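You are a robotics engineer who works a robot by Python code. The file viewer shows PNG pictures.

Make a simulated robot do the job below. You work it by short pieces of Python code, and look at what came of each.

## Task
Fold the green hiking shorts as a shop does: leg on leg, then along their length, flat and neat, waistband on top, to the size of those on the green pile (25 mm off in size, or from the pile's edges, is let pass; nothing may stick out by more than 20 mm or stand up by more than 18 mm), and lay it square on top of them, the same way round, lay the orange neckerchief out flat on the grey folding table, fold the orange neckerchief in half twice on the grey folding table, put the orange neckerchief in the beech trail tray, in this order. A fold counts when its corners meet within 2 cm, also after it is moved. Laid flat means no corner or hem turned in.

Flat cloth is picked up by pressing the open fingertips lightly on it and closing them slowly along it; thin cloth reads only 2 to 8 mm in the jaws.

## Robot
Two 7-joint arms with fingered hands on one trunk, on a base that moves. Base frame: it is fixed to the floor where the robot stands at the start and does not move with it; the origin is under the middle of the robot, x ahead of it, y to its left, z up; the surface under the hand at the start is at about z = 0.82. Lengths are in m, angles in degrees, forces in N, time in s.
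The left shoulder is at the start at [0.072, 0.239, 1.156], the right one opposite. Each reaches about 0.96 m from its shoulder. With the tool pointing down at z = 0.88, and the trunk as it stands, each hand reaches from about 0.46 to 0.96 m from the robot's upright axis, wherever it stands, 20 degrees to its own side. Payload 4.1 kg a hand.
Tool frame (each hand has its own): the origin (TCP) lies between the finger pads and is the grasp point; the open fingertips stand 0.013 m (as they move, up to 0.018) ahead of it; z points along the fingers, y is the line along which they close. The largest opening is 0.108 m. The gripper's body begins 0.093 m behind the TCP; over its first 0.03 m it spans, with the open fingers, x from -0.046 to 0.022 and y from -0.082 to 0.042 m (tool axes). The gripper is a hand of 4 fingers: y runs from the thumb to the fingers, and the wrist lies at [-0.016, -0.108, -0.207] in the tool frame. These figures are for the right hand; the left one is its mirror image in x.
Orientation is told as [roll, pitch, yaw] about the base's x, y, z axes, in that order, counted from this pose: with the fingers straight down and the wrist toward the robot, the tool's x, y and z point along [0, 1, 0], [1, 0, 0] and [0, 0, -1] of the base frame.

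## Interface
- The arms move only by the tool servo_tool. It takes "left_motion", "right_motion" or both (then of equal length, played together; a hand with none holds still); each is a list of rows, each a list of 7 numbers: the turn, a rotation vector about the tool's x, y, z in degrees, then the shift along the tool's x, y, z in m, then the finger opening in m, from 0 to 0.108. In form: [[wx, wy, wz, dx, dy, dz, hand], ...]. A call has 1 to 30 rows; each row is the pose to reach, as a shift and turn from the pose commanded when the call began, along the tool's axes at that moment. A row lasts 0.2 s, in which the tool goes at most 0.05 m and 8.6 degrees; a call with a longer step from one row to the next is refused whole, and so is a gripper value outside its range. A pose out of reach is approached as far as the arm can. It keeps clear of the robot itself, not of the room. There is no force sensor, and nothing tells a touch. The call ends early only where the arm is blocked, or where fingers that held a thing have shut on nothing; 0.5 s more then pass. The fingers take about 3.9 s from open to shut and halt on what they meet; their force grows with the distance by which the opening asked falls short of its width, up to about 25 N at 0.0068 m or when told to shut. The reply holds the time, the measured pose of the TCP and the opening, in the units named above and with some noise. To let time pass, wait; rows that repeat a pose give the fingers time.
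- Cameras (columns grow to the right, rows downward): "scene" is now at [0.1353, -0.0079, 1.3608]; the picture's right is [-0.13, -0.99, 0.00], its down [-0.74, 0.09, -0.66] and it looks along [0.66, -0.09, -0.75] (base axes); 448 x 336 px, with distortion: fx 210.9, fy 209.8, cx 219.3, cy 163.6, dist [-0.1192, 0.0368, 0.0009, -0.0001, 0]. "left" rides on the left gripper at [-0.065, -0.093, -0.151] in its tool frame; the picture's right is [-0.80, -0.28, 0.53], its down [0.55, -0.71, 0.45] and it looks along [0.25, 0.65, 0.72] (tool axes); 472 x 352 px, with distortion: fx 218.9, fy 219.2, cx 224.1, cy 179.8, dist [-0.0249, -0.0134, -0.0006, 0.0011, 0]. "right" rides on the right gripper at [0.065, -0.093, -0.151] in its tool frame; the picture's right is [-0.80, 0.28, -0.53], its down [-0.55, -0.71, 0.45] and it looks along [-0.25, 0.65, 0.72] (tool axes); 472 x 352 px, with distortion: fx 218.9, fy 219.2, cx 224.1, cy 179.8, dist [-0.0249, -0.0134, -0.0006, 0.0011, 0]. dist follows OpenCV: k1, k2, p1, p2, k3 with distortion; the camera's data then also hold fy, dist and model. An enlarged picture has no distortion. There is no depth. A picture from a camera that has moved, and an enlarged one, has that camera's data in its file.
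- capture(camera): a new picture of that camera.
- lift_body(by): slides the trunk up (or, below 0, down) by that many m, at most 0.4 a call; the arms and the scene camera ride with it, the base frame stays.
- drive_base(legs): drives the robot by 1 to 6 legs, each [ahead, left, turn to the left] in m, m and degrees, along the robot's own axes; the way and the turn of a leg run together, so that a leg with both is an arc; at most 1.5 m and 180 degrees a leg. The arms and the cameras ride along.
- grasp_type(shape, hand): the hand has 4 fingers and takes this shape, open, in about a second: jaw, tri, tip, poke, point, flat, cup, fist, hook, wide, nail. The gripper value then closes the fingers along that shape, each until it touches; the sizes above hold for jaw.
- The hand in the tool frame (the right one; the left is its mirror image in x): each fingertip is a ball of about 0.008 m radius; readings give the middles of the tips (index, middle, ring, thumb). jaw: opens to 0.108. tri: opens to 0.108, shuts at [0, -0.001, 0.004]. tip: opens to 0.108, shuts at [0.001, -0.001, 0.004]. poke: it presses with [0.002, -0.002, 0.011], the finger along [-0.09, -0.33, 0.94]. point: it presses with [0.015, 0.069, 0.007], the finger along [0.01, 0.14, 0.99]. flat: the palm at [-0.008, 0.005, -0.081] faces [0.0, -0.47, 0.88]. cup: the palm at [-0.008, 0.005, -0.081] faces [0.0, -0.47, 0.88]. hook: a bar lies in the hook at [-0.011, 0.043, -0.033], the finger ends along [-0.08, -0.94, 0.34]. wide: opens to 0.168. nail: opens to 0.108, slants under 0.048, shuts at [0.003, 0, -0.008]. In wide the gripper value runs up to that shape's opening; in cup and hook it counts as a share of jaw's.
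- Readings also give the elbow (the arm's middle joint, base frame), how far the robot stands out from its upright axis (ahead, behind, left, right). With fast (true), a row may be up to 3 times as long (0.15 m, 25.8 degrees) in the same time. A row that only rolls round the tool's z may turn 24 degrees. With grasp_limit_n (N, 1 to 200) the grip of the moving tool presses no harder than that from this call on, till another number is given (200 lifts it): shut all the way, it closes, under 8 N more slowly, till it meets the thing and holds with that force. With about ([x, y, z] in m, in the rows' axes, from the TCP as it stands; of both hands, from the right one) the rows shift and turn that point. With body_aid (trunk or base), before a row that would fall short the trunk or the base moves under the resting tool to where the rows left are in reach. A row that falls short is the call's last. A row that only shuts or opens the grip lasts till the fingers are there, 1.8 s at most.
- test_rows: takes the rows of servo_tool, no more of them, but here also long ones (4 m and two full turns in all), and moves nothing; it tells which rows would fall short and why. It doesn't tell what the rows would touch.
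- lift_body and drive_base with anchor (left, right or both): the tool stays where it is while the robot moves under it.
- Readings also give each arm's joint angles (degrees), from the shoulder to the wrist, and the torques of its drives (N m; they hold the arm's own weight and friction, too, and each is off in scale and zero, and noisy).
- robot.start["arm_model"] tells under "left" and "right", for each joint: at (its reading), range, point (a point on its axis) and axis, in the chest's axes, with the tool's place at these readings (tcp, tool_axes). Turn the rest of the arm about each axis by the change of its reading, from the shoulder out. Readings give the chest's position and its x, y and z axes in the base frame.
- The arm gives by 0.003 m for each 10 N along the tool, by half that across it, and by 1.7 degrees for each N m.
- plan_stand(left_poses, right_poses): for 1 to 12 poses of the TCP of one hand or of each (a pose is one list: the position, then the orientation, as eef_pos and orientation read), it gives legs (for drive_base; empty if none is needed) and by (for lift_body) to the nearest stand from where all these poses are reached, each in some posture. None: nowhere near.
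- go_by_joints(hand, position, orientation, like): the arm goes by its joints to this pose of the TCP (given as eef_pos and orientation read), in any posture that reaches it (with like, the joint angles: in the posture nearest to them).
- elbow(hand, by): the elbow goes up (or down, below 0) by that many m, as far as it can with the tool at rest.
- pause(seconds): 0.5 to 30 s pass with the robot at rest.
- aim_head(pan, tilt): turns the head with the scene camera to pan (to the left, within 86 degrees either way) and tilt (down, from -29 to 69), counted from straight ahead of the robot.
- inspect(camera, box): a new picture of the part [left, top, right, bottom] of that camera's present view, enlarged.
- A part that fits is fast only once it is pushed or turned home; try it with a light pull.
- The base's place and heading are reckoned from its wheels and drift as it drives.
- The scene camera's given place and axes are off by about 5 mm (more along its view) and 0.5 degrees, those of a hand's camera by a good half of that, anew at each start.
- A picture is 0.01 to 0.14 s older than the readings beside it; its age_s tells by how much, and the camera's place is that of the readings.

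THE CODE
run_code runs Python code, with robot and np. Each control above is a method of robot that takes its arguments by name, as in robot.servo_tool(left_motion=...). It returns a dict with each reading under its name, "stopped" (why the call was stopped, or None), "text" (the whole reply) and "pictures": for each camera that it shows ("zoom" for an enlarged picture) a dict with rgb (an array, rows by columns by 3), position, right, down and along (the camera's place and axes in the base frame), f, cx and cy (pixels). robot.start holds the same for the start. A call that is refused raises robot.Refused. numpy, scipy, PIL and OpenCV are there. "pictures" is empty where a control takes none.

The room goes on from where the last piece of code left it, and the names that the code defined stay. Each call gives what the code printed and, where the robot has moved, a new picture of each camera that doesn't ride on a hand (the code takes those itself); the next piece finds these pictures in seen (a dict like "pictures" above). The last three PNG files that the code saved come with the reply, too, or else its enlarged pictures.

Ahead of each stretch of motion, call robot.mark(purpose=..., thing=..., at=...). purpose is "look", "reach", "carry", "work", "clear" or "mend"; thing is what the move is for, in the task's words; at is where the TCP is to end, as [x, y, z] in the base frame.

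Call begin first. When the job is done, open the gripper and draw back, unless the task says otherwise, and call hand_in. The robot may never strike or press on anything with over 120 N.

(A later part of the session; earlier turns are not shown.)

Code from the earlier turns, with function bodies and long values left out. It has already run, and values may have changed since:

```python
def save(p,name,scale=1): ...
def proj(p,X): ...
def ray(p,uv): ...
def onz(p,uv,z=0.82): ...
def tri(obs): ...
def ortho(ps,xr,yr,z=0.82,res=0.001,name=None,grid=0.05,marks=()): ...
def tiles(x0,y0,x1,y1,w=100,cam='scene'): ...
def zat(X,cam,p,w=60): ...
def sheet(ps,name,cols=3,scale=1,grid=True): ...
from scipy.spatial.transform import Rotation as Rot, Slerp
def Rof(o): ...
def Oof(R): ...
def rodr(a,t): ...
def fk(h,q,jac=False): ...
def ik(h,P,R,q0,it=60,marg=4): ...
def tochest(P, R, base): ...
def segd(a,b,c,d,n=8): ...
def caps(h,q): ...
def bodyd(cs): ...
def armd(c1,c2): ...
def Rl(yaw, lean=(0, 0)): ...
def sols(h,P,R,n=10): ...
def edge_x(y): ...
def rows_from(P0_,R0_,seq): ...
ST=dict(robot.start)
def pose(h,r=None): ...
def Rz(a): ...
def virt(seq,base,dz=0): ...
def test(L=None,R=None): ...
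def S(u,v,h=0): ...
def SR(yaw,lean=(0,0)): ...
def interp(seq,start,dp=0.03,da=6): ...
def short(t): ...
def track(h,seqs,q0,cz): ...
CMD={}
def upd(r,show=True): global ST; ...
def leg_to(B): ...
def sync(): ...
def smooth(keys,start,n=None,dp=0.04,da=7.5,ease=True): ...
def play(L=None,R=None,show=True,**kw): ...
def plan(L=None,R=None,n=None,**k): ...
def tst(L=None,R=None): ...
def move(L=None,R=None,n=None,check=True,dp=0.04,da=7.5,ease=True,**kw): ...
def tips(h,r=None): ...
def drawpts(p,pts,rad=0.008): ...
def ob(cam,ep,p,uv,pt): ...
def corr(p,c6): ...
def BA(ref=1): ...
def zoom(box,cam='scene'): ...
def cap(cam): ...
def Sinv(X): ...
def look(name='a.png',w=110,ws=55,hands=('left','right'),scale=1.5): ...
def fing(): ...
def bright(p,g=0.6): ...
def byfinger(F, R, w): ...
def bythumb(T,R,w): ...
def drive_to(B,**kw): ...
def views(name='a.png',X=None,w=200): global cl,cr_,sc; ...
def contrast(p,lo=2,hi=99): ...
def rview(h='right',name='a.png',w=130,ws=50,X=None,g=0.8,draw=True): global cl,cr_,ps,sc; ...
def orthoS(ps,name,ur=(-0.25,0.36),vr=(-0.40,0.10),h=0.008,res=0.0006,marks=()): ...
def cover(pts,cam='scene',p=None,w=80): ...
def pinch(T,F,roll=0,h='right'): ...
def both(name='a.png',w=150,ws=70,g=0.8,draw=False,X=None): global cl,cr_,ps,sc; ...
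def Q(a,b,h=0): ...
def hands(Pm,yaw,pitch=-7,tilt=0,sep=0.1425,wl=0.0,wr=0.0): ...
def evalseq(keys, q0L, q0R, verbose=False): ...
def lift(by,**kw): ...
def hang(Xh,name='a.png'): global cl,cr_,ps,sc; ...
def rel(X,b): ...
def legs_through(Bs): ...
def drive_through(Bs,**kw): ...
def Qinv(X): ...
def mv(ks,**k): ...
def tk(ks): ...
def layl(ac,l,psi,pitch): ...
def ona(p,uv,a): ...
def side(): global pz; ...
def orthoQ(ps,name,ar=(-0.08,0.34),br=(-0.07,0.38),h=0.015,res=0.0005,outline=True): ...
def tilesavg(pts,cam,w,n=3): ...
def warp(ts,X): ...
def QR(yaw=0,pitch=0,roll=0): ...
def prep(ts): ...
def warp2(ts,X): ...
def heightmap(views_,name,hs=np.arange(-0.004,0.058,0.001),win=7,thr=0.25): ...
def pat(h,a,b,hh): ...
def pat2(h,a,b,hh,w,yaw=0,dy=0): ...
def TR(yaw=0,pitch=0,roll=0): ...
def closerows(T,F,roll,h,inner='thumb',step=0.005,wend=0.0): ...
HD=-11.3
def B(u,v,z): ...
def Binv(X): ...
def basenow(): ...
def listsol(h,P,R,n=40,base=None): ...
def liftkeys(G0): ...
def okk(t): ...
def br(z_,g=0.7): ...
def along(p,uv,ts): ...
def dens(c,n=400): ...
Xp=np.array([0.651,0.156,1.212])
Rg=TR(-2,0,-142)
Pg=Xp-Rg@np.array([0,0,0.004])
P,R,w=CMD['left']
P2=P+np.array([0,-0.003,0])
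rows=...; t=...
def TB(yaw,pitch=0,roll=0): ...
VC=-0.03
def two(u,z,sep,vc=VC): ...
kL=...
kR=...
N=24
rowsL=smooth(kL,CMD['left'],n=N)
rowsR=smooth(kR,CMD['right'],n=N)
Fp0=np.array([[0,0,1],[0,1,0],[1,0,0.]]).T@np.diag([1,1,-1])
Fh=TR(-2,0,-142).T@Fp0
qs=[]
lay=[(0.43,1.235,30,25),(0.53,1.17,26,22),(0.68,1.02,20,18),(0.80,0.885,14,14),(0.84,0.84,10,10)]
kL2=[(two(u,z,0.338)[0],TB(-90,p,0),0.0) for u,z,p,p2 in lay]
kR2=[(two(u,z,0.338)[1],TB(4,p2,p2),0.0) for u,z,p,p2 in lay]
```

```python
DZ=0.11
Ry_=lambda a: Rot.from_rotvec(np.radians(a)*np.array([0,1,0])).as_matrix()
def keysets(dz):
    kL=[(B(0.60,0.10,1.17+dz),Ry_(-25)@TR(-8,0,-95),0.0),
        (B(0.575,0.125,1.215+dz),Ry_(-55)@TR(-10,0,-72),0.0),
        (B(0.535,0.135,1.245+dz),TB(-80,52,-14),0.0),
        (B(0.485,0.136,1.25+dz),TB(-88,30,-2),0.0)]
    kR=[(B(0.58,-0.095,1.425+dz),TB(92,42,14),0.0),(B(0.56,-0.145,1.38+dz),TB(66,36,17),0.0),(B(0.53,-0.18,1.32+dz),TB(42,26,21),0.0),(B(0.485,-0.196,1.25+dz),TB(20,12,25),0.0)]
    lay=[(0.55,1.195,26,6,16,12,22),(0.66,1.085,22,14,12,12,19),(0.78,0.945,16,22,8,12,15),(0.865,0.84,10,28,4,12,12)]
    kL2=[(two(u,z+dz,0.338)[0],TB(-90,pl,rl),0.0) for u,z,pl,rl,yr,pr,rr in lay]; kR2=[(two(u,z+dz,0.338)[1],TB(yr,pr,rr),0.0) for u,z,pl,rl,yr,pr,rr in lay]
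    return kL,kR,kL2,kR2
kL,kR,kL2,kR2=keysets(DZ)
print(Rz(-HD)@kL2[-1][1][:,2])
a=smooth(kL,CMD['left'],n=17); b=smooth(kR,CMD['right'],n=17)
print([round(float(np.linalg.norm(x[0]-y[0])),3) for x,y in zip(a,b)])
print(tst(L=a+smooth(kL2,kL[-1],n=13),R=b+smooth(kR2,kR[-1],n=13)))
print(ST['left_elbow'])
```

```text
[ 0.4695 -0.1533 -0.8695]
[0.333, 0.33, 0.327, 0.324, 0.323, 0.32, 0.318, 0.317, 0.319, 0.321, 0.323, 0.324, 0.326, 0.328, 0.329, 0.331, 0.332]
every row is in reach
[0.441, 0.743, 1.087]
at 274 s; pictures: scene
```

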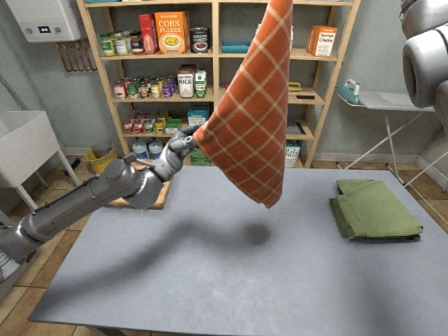

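```python
kL,kR,kL2,kR2=keysets(0.0)
robot.mark(purpose='work',thing='orange neckerchief',at=[float(v) for v in kL[-1][0]])
r=lift(-0.11)
print(CMD['left'][0],pose('left')[0],CMD['right'][0],pose('right')[0])
a=smooth(kL,CMD['left'],n=24); b=smooth(kR,CMD['right'],n=24)
print([round(float(np.linalg.norm(x[0]-y[0])),3) for x,y in zip(a,b)])
t=tst(L=a,R=b); print(t)
if okk(t):
    r=play(L=a,R=b)
```

```text
t 276.1 stopped None base [0.0597, 0.3012, -11.3] chest [0.0624, 0.3034, 1.1538]
  left [0.6694, 0.2458, 1.1249] [-118.0, 0.1, -5.9] w 0.0066 q [34.6, 51.6, -33.3, 125.1, 147.1, 17.2, 22.0]
  right [0.622, 0.1273, 1.4348] [11.9, -44.0, 104.2] w 0.005 q [105.7, 33.4, -19.4, 32.9, 146.1, -111.7, -36.0]
[0.6694 0.2458 1.1249] [0.6694 0.2458 1.1249] [0.622  0.1273 1.4348] [0.622  0.1273 1.4348]
[0.333, 0.331, 0.329, 0.327, 0.325, 0.324, 0.323, 0.321, 0.319, 0.318, 0.317, 0.318, 0.319, 0.321, 0.322, 0.323, 0.324, 0.325, 0.327, 0.328, 0.329, 0.33, 0.331, 0.332]
every row is in reach
t 282.7 stopped None base [0.0597, 0.3012, -11.3] chest [0.0613, 0.3027, 1.1534]
  left [0.5623, 0.3396, 1.249] [-2.0, -30.2, -99.5] w 0.004 q [61.2, 65.5, -9.8, 117.8, 130.9, -68.7, -13.5]
  right [0.496, 0.0138, 1.2492] [25.1, -11.6, 8.9] w 0.0053 q [78.8, 97.9, -38.1, 135.8, 108.0, -52.6, 55.8]
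  err left [ 0.0004  0.0001 -0.001 ] [-0.2  0.  -0.2]
  err right [-0.0009 -0.0002 -0.0008] [0.  0.4 0.2]
["left joints allow a turn about the tool's z of: [160.0, -220.0]", "right joints allow a turn about the tool's z of: [160.0, -210.0]"]
at 283 s; pictures: scene
```

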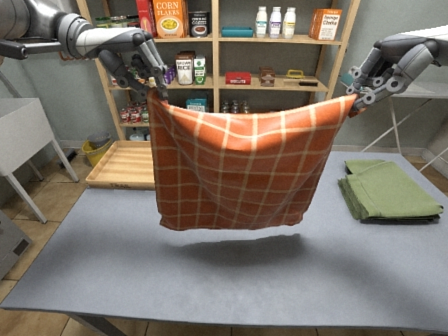

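```python
sc=cap('scene'); cl=cap('left'); cr_=cap('right')
zl=zat(pose('left')[0],'left',cl,w=150); zr=zat(pose('right')[0],'right',cr_,w=150)
sheet([sc,cl,cr_,zl,zr],'a.png',2,1.9)
```

```text
at 284 s; pictures: none, as the robot has not moved
```

```python
sc=cap('scene'); cl=cap('left'); cr_=cap('right')
zl=zat(pose('left')[0],'left',cl,w=150); zr=zat(pose('right')[0],'right',cr_,w=150)
sheet([cl,cr_,zl,zr],'hold.png',2,1.8)
zs=zoom([130,70,380,250],'scene')
sheet([zs],'hang.png',1,3)
```

```text
at 284 s; pictures: hold.png, hang.png
```

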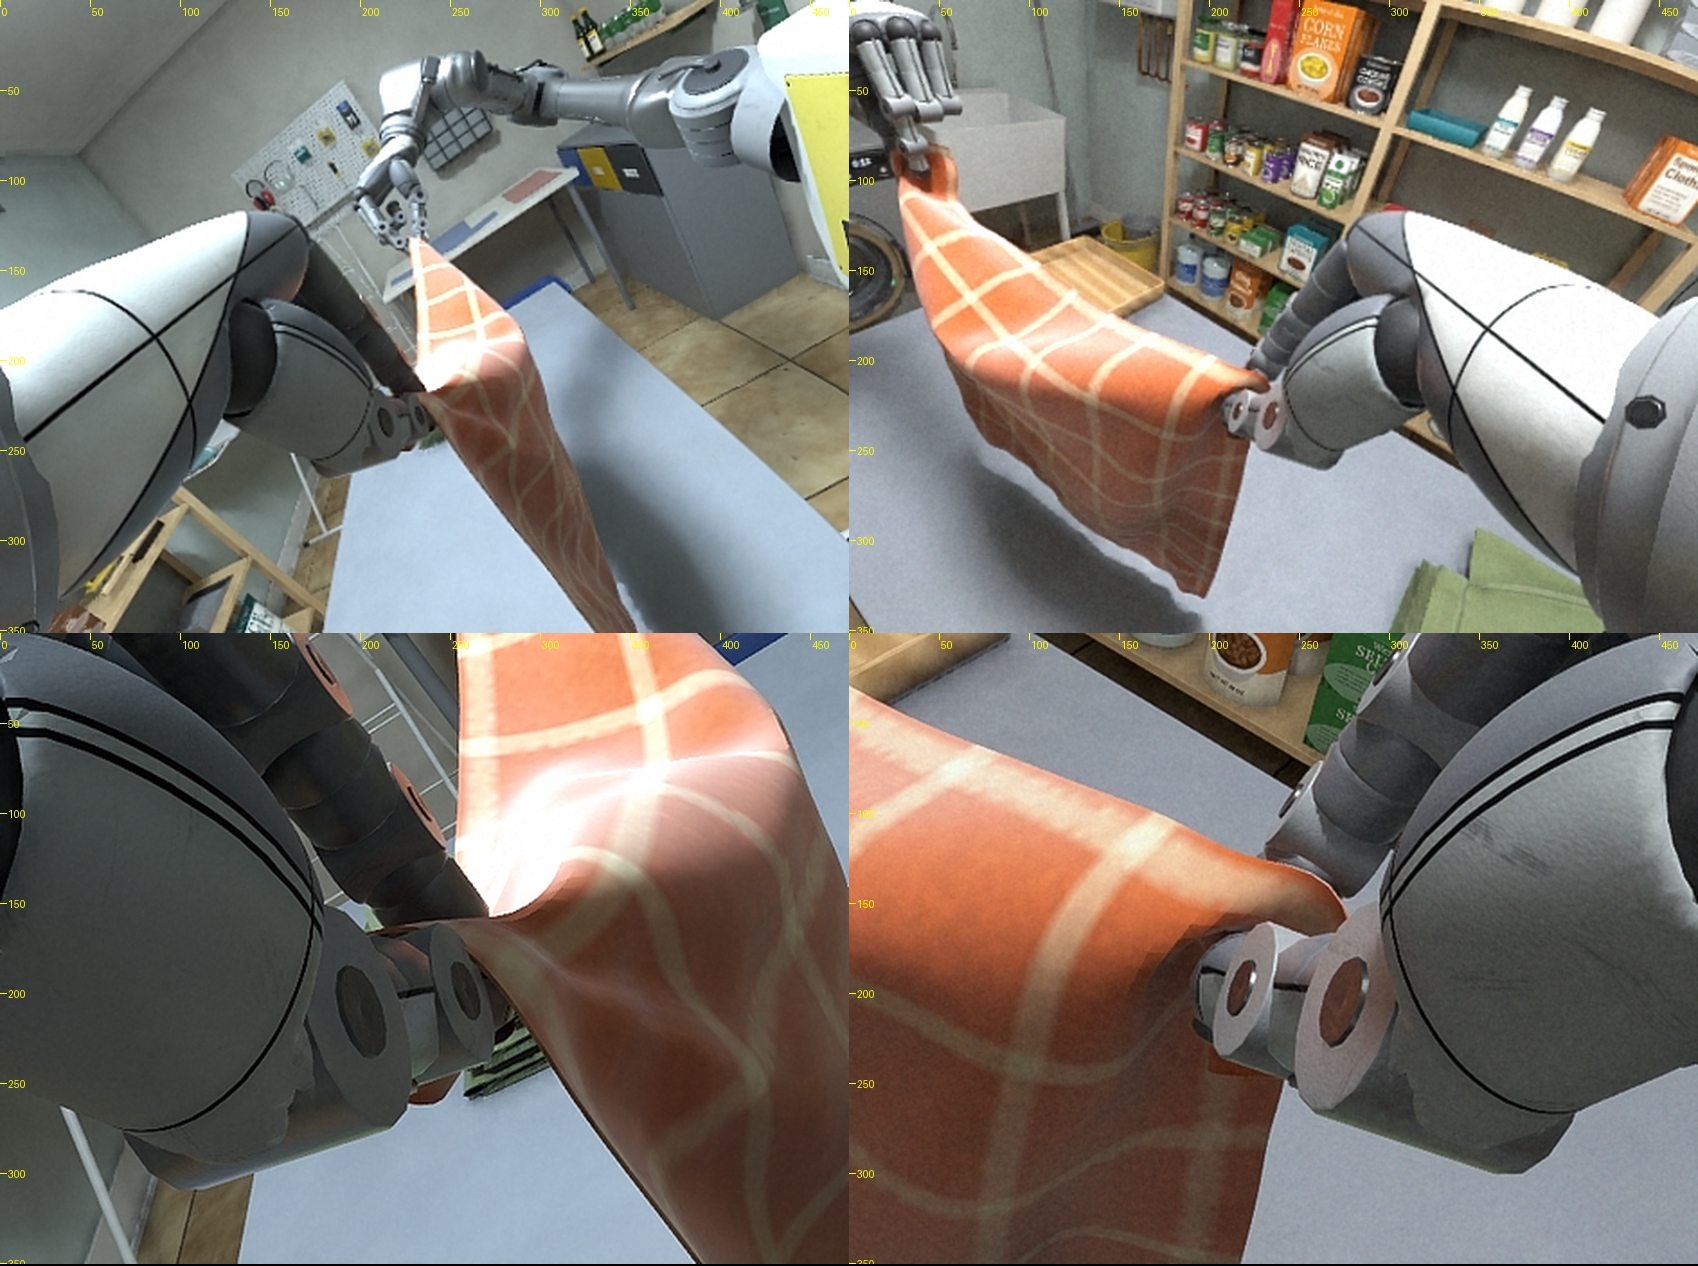

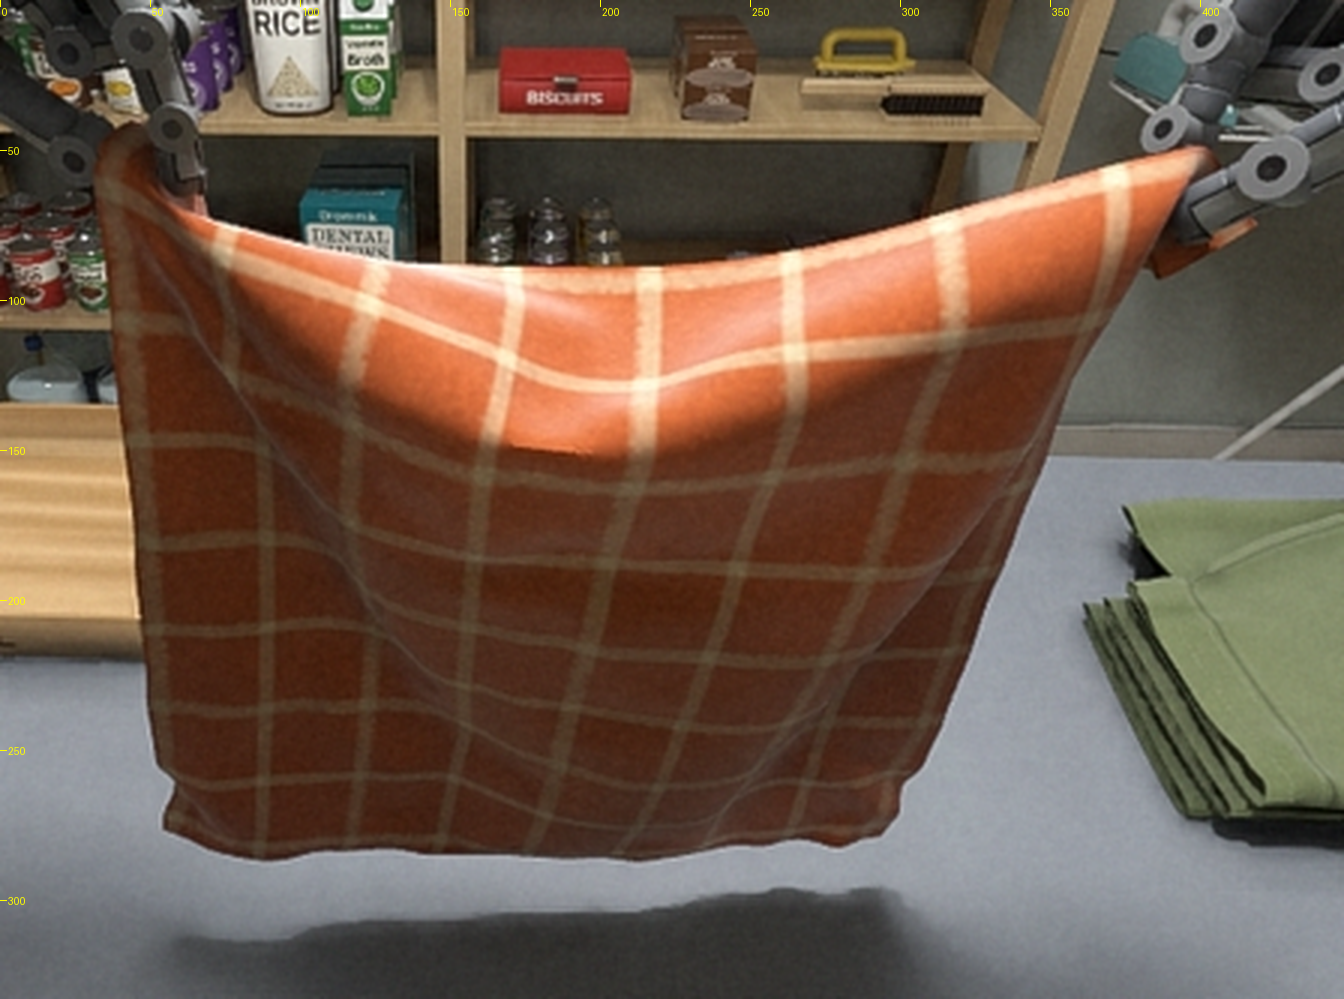

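```python
BR,e=tri([(zs,(295,277)),(cr_,(196,332))]); print('BR',Binv(BR).round(3),e)
for nm,uv in [('BL',(55,275)),('b2',(88,286)),('mid',(180,285)),('b6',(213,286)),('b8',(279,282))]:
    d=ray(zs,uv); o=zs['position']; uo=Binv(o)[0]; du=(Rz(-HD)@d)[0]
    print(nm,[Binv(o+d*(u-uo)/du).round(3).tolist() for u in (0.47,0.49)])
zb=zat(BR+Rz(HD)@np.array([0,0.12,0.02]),'right',cr_,w=200)
z1=zoom([150,205,200,240],'scene'); z2=zoom([270,200,320,238],'scene'); z3=zoom([335,80,385,125],'scene'); z4=zoom([130,70,185,115],'scene')
sheet([br(zb),br(z1),br(z2),z3,z4],'hang.png',3,1.3)
```

```text
BR [ 0.514 -0.197  0.874] [array([-0.2, -0.2]), array([-0. ,  0.3])]
BL [[0.47, 0.195, 0.905], [0.49, 0.206, 0.876]]
b2 [[0.47, 0.145, 0.88], [0.49, 0.153, 0.85]]
mid [[0.47, -0.004, 0.897], [0.49, -0.005, 0.868]]
b6 [[0.47, -0.056, 0.899], [0.49, -0.06, 0.87]]
b8 [[0.47, -0.153, 0.919], [0.49, -0.163, 0.891]]
at 284 s; pictures: hang.png
```

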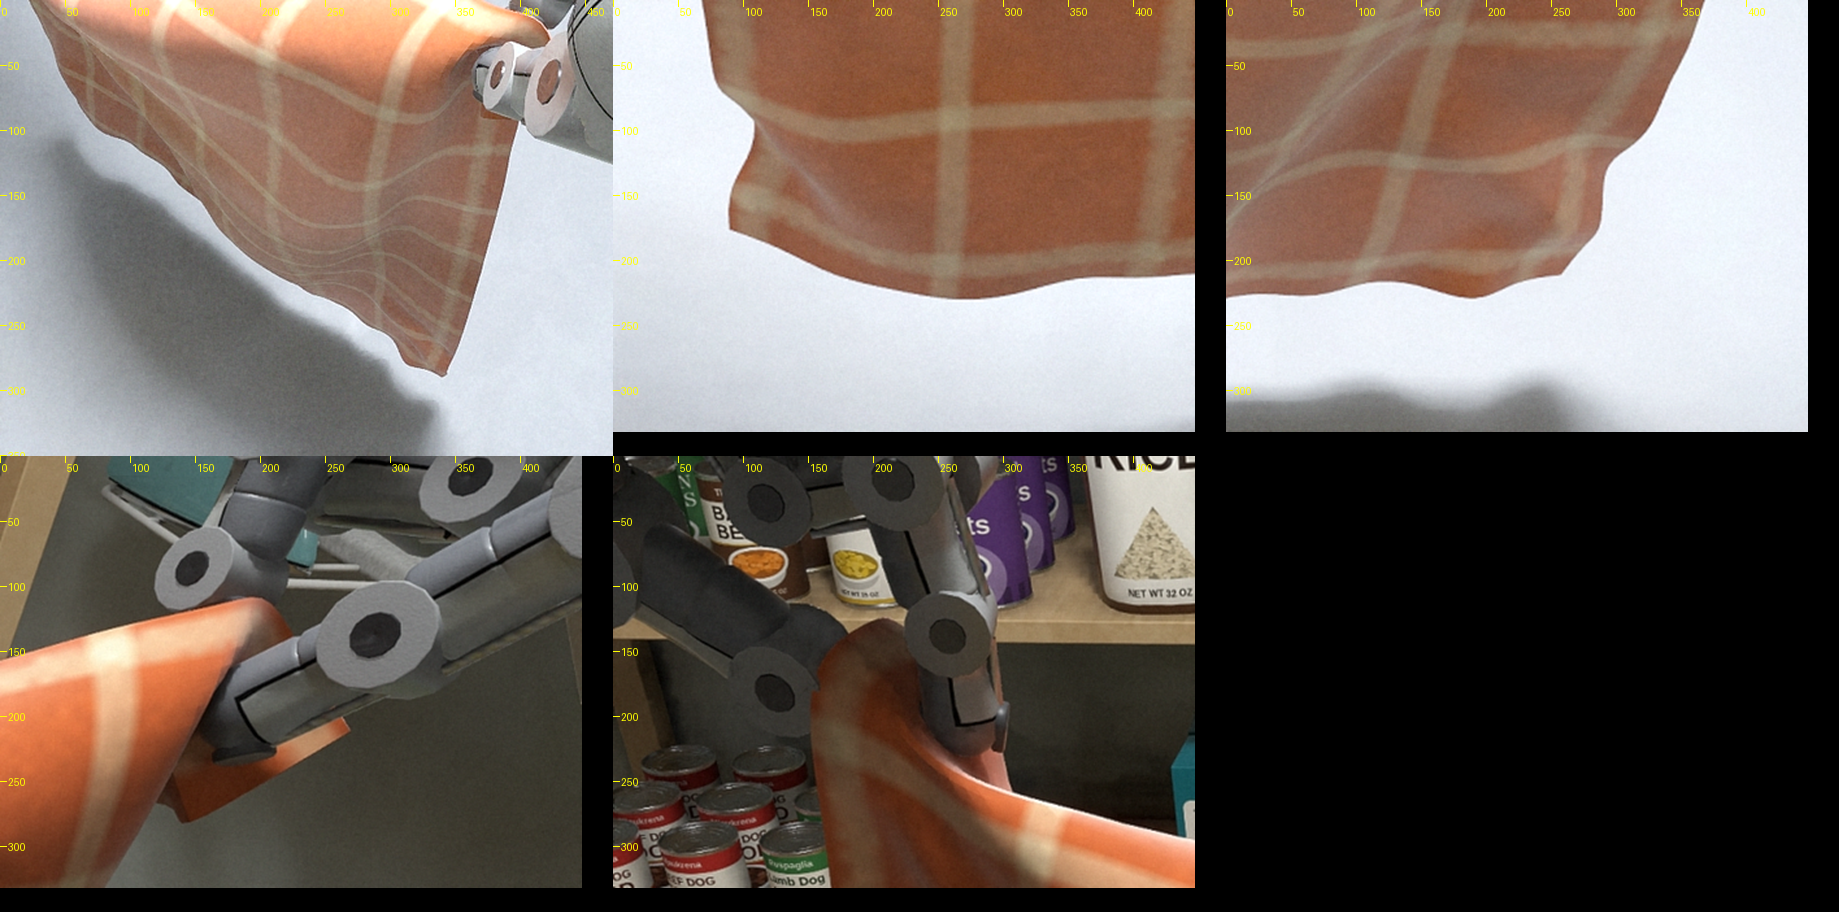

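```python
def laykeys(lay,sep=0.339):
    return [(two(u,z,sep)[0],TB(-90,pl,rl),0.0) for u,z,pl,rl,yr,pr,rr in lay],[(two(u,z,sep)[1],TB(yr,pr,rr),0.0) for u,z,pl,rl,yr,pr,rr in lay]
lay1=[(0.497,1.207,29,1,19,12,24),(0.59,1.177,26,7,15,12,22),(0.675,1.127,23,13,12,12,20),(0.76,1.04,19,20,9,13,17)]
lay2=[(0.835,0.94,15,27,6,15,15),(0.875,0.87,12,31,4,17,13),(0.888,0.838,10,32,3,18,12)]
a1,b1=laykeys(lay1); a2,b2=laykeys(lay2)
A1=smooth(a1,CMD['left'],n=15); B1=smooth(b1,CMD['right'],n=15)
A2=smooth(a2,a1[-1],n=11); B2=smooth(b2,b1[-1],n=11)
print(np.array([Binv(x[0])[[0,2]] for x in A1+A2]).round(3).tolist())
t=tst(L=A1+A2,R=B1+B2); print(t)
if okk(t):
    robot.mark(purpose='carry',thing='orange neckerchief',at=[float(v) for v in a2[-1][0]])
    r=play(L=A1,R=B1)
    sc=cap('scene')
    zs=zoom([130,110,340,300],'scene'); sheet([zs],'hang.png',1,3)
```

```text
[[0.487, 1.232], [0.493, 1.215], [0.501, 1.203], [0.52, 1.195], [0.548, 1.188], [0.581, 1.18], [0.61, 1.168], [0.639, 1.151], [0.666, 1.134], [0.689, 1.116], [0.709, 1.098], [0.725, 1.082], [0.739, 1.067], [0.75, 1.053], [0.76, 1.04], [0.77, 1.029], [0.78, 1.016], [0.793, 0.999], [0.808, 0.979], [0.824, 0.956], [0.84, 0.932], [0.855, 0.908], [0.867, 0.886], [0.876, 0.867], [0.883, 0.852], [0.888, 0.838]]
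every row is in reach
t 287.8 stopped None base [0.0597, 0.3012, -11.3] chest [0.0634, 0.302, 1.1591]
  left [0.8328, 0.2889, 1.0396] [20.1, -19.0, -101.4] w 0.004 q [60.6, 44.7, -28.7, 85.3, 98.7, -66.7, -53.4]
  right [0.7649, -0.044, 1.0384] [17.3, -12.8, -2.2] w 0.0053 q [67.3, 64.0, -59.6, 104.6, 58.9, -47.3, 59.6]
  err left [ 0.0005 -0.0002 -0.0004] [-0.  -0.1 -0.1]
  err right [-0.001  -0.0006 -0.0016] [0.3 0.2 0.2]
["left joints allow a turn about the tool's z of: [130.0, -150.0]", "right joints allow a turn about the tool's z of: [160.0, -120.0]"]
at 289 s; pictures: scene, hang.png
```

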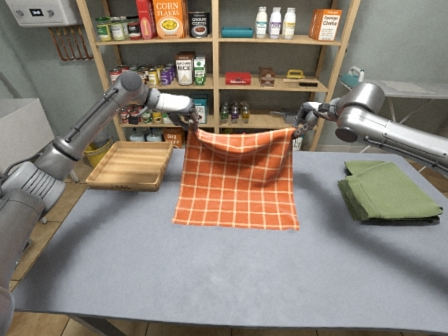

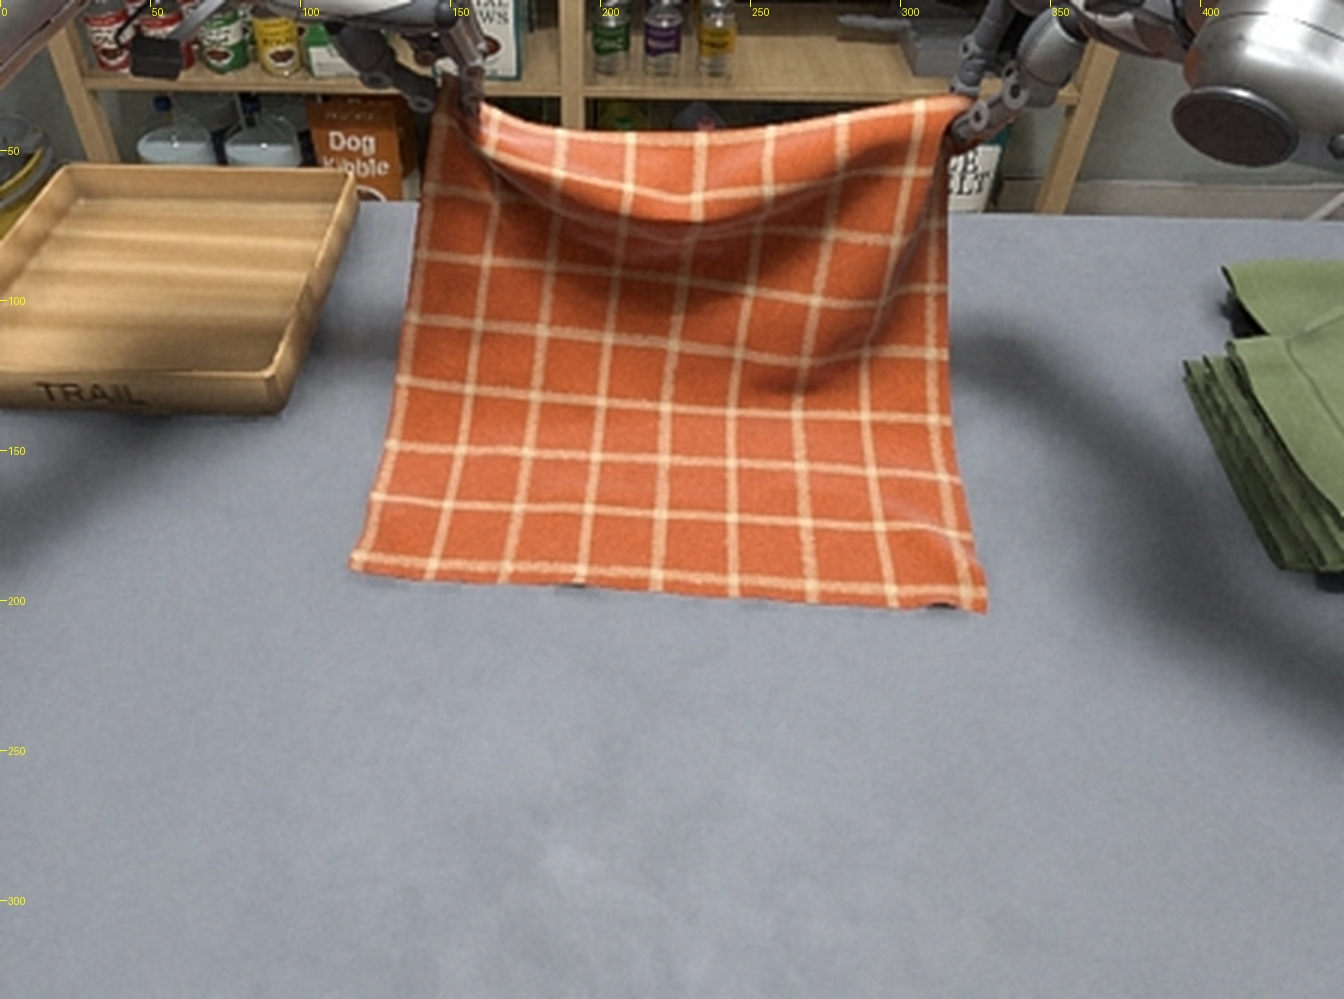

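```python
NL=Binv(onz(zs,(116,189),0.822)); NR=Binv(onz(zs,(329,204),0.822)); print(NL,NR,np.linalg.norm(NL-NR))
print('table far edge',Binv(onz(zs,(125,67),0.82)),Binv(onz(zs,(350,72),0.82)))
print('tray near right',Binv(onz(zs,(92,137),0.82)),'far right top',Binv(onz(zs,(118,57),0.865)))
for uv in [(125,165),(243,172),(318,178),(131,148),(243,154),(316,159)]: print(Binv(onz(zs,uv,0.822)).round(3))
```

```text
[0.5384 0.1923 0.822 ] [ 0.5313 -0.2122  0.822 ] 0.4045462569386435
table far edge [0.9574 0.2711 0.82  ] [ 0.9725 -0.3745  0.82  ]
tray near right [0.6744 0.282  0.82  ] far right top [0.9402 0.2811 0.865 ]
[0.598 0.188 0.822]
[ 0.596 -0.056  0.822]
[ 0.59  -0.204  0.822]
[0.645 0.186 0.822]
[ 0.644 -0.058  0.822]
[ 0.64  -0.211  0.822]
at 289 s; pictures: none, as the robot has not moved
```

```python
def camL(P,R): return Binv(P+R@np.array([-0.065,-0.093,-0.151]))
for pl,rl,pr in [(4,28,20),(2,32,24),(0,36,26)]:
    ks=[(0.84,0.942,-0.022,0.342,12,24,6,16,15),(0.888,0.872,-0.015,0.346,pl+3,rl-1,4,pr-1,13),(0.905,0.838,-0.013,0.347,pl,rl,3,pr,12)]
    a2=[(two(u,z,sp,vc)[0],TB(-90,p1,r1),0.0) for u,z,vc,sp,p1,r1,yr,p2,r2 in ks]
    b2=[(two(u,z,sp,vc)[1],TB(yr,p2,r2),0.0) for u,z,vc,sp,p1,r1,yr,p2,r2 in ks]
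    A2=smooth(a2,CMD['left'],n=12); B2=smooth(b2,CMD['right'],n=12)
    print(pl,rl,pr,camL(*a2[-1][:2]).round(3),tst(L=A2,R=B2)[:400])
```

```text
4 28 20 [0.777 0.26  0.934] left hand would fall short: row 10, 11, 12 (row 10: the arm is stretched; short by 0.015 m and 1.0 degrees; no clear posture reaches the last pose from here; it does with the base 0.1 m ahead and 0.0 to the left; it does with the tool turned by [14.0, -24.0, 11.0] degrees about the base axes; with body_aid the robot looks for a place from which the rows are in reach)
2 32 24 [0.77  0.257 0.928] left hand would fall short: row 12 (row 12: the arm is stretched; short by 0.015 m and 1.0 degrees; the last pose is in reach with the trunk moved by -0.05 m; with body_aid the robot looks for a place from which the rows are in reach)
0 36 26 [0.764 0.253 0.922] every row is in reach
at 289 s; pictures: scene
```

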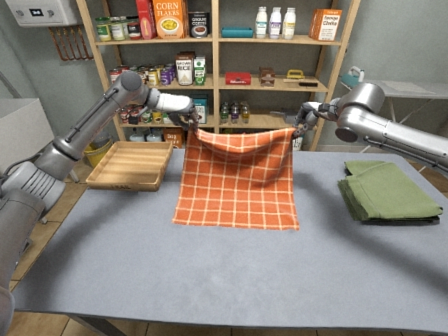

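```python
pl,rl,pr=0,37,19
ks=[(0.84,0.942,-0.022,0.342,12,27,6,16,15),(0.888,0.872,-0.015,0.346,pl+3,rl-2,4,pr-1,13),(0.904,0.838,-0.013,0.347,pl,rl,3,pr,12)]
a2=[(two(u,z,sp,vc)[0],TB(-90,p1,r1),0.0) for u,z,vc,sp,p1,r1,yr,p2,r2 in ks]
b2=[(two(u,z,sp,vc)[1],TB(yr,p2,r2),0.0) for u,z,vc,sp,p1,r1,yr,p2,r2 in ks]
A2=smooth(a2,CMD['left'],n=13); B2=smooth(b2,CMD['right'],n=13)
t=tst(L=A2,R=B2); print(t)
if okk(t):
    robot.mark(purpose='carry',thing='orange neckerchief',at=[float(v) for v in a2[-1][0]])
    r=play(L=A2,R=B2)
    sc=cap('scene'); cl=cap('left'); cr_=cap('right')
    zs=zoom([150,125,320,245],'scene')
    zl=zat(pose('left')[0],'left',cl,w=170); zr=zat(pose('right')[0],'right',cr_,w=170)
    z1=zat(pose('left')[0],'scene',sc,w=36); z2=zat(pose('right')[0],'scene',sc,w=36)
    sheet([zs],'hang.png',1,2.6); sheet([zl,zr,z1,z2],'hold.png',2,1.8)
```

```text
every row is in reach
t 292.7 stopped None base [0.0597, 0.3012, -11.3] chest [0.0634, 0.3024, 1.1582]
  left [0.9796, 0.2804, 0.8382] [37.1, -0.2, -101.6] w 0.004 q [66.5, 23.7, -36.3, 39.0, 84.8, -52.0, -95.5]
  right [0.9079, -0.0589, 0.8377] [12.0, -18.9, -8.4] w 0.0059 q [60.0, 35.0, -63.4, 60.4, 34.2, -28.6, 58.5]
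  err left [ 0.002  -0.0011  0.0002] [-0.2 -0.1 -0.3]
  err right [-0.0017 -0.0001 -0.0003] [ 0.   0.1 -0.1]
["left joints allow a turn about the tool's z of: [0.0, -100.0]", "right joints allow a turn about the tool's z of: [70.0, -10.0]"]
at 293 s; pictures: scene, hang.png, hold.png
```

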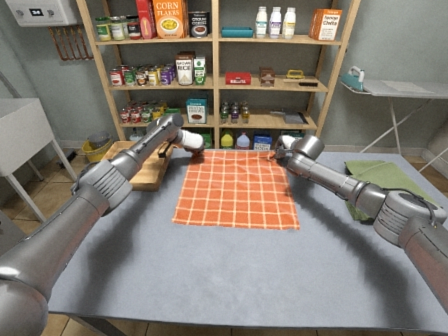

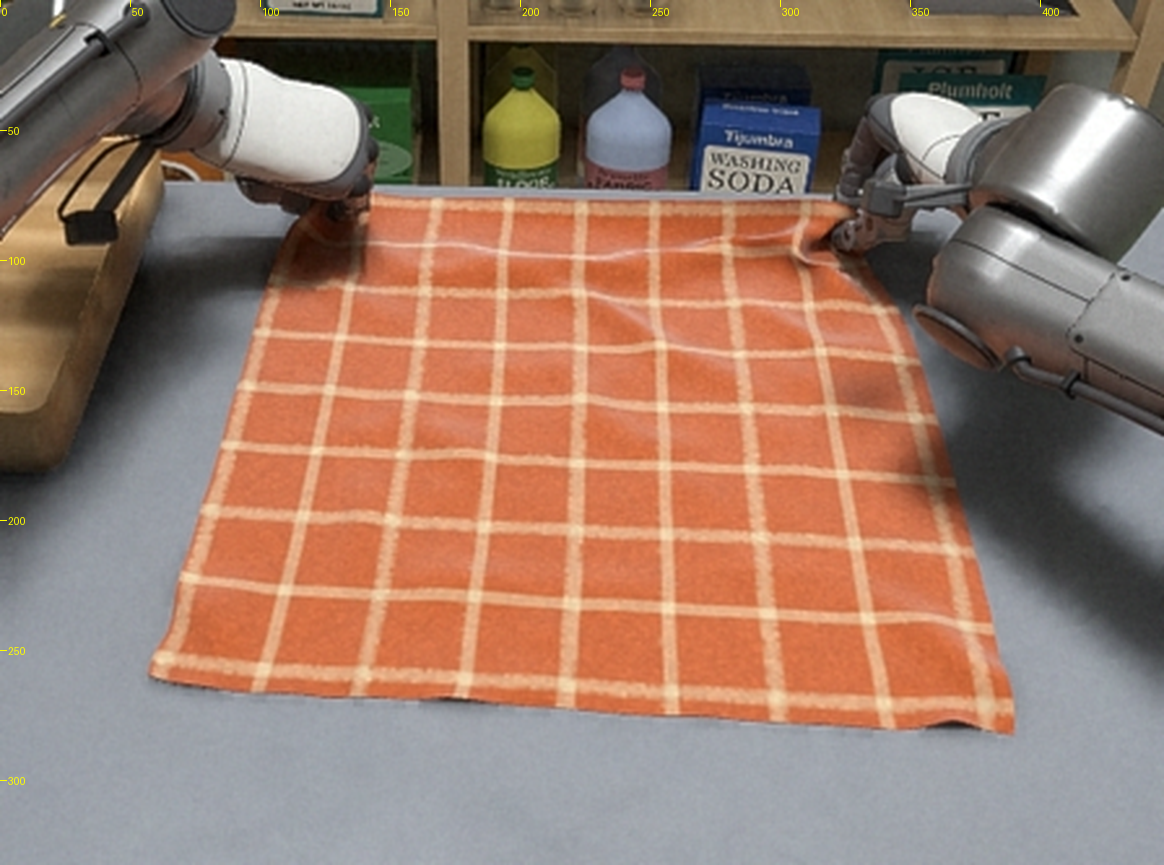

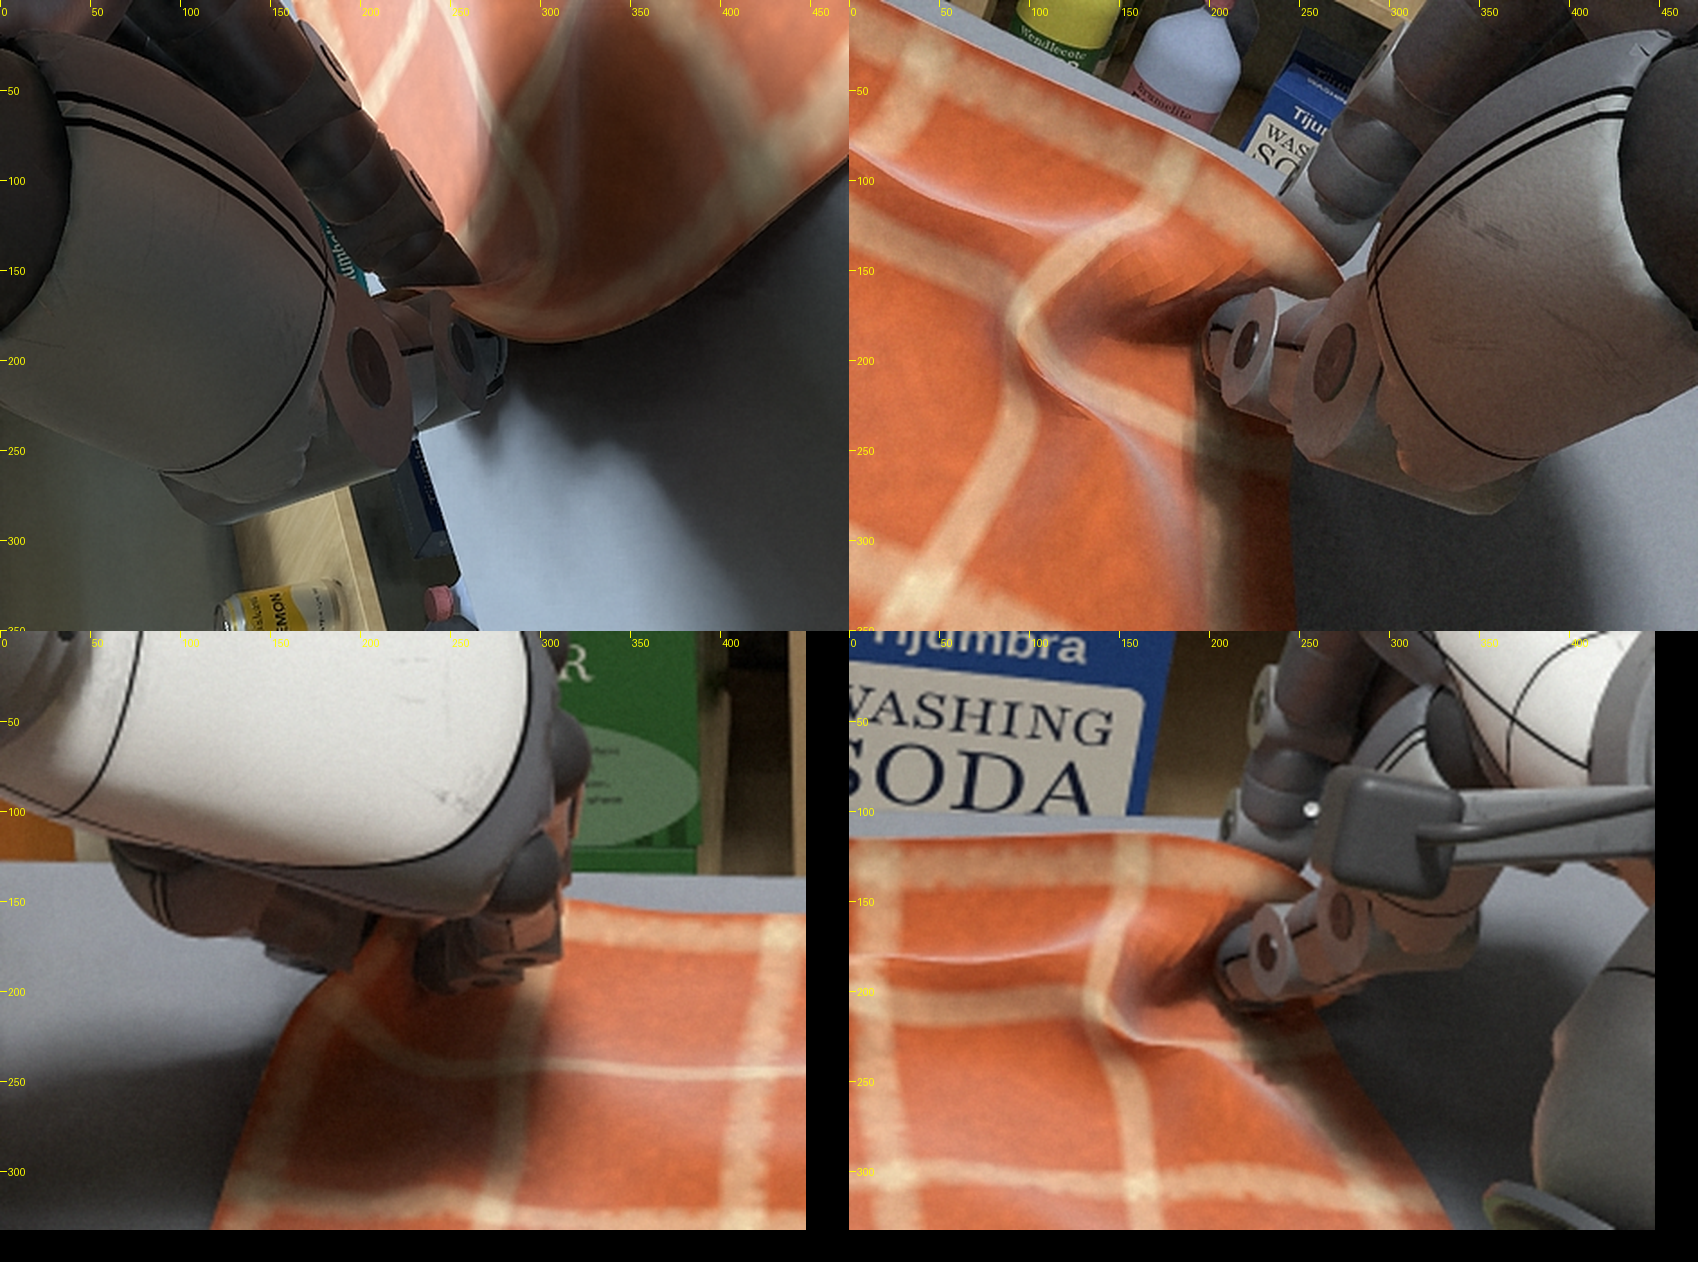

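```python
def dB(u,v,z): return Rz(HD)@np.array([u,v,z])
def openrows(P,R,sgn,ws,w0=0.004):
    "sgn=+1: thumb stays, index moves; -1: index stays"
    y=R[:,1].copy(); y[2]=0; y/=np.linalg.norm(y)
    return [(P+sgn*y*(w-w0)/2,R,w) for w in ws]
PL,RL,_=CMD['left']; PR,RR,_=CMD['right']
PL1=PL+dB(0.003,0.003,-0.003); PR1=PR+dB(0.008,-0.007,-0.002)
ws=[0.012,0.02,0.028,0.036,0.044]
L=[((PL+PL1)/2,RL,0.0),(PL1,RL,0.0)]+openrows(PL1,RL,-1,ws)
R_=[((PR+PR1)/2,RR,0.0),(PR1,RR,0.0)]+openrows(PR1,RR,+1,ws)
L+=smooth([(L[-1][0]+dB(-0.002,0.0,0.035),RL,0.046),(L[-1][0]+dB(-0.012,-0.002,0.075),TB(-78,2,30),0.046)],L[-1],n=6)
R_+=smooth([(R_[-1][0]+dB(0,0.0,0.035),RR,0.046),(R_[-1][0]+dB(-0.01,0.0,0.075),TB(2,12,12),0.046)],R_[-1],n=6)
t=tst(L=L,R=R_); print(t)
if okk(t):
    robot.mark(purpose='clear',thing='orange neckerchief',at=[float(v) for v in L[-1][0]])
    r=play(L=L,R=R_)
    sc=cap('scene'); cl=cap('left'); cr_=cap('right')
    zs=zoom([150,125,320,245],'scene')
    zl=zat(B(0.92,0.17,0.82),'left',cl,w=170); zr=zat(B(0.92,-0.19,0.82),'right',cr_,w=170)
    z1=zat(B(0.92,0.17,0.82),'scene',sc,w=36); z2=zat(B(0.92,-0.19,0.82),'scene',sc,w=36)
    sheet([zs],'hang.png',1,2.6); sheet([zl,zr,z1,z2],'hold.png',2,1.8)
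```

```text
every row is in reach
t 295.9 stopped None base [0.0597, 0.3012, -11.3] chest [0.0642, 0.3022, 1.1588]
  left [0.9734, 0.303, 0.9106] [30.0, -2.1, -89.7] w 0.0449 q [66.7, 31.6, -40.2, 55.2, 77.6, -55.0, -65.1]
  right [0.9251, -0.0688, 0.9093] [11.8, -11.6, -9.3] w 0.0436 q [72.3, 36.7, -69.3, 56.6, 58.3, -36.8, 47.0]
  err left [ 0.0005 -0.0008  0.0006] [-0.1 -0.  -0.4]
  err right [-0.001  -0.0006 -0.0017] [-0.1  0.4 -0. ]
["left joints allow a turn about the tool's z of: [20.0, -160.0]", "right joints allow a turn about the tool's z of: [60.0, -10.0]"]
at 296 s; pictures: scene, hang.png, hold.png
```

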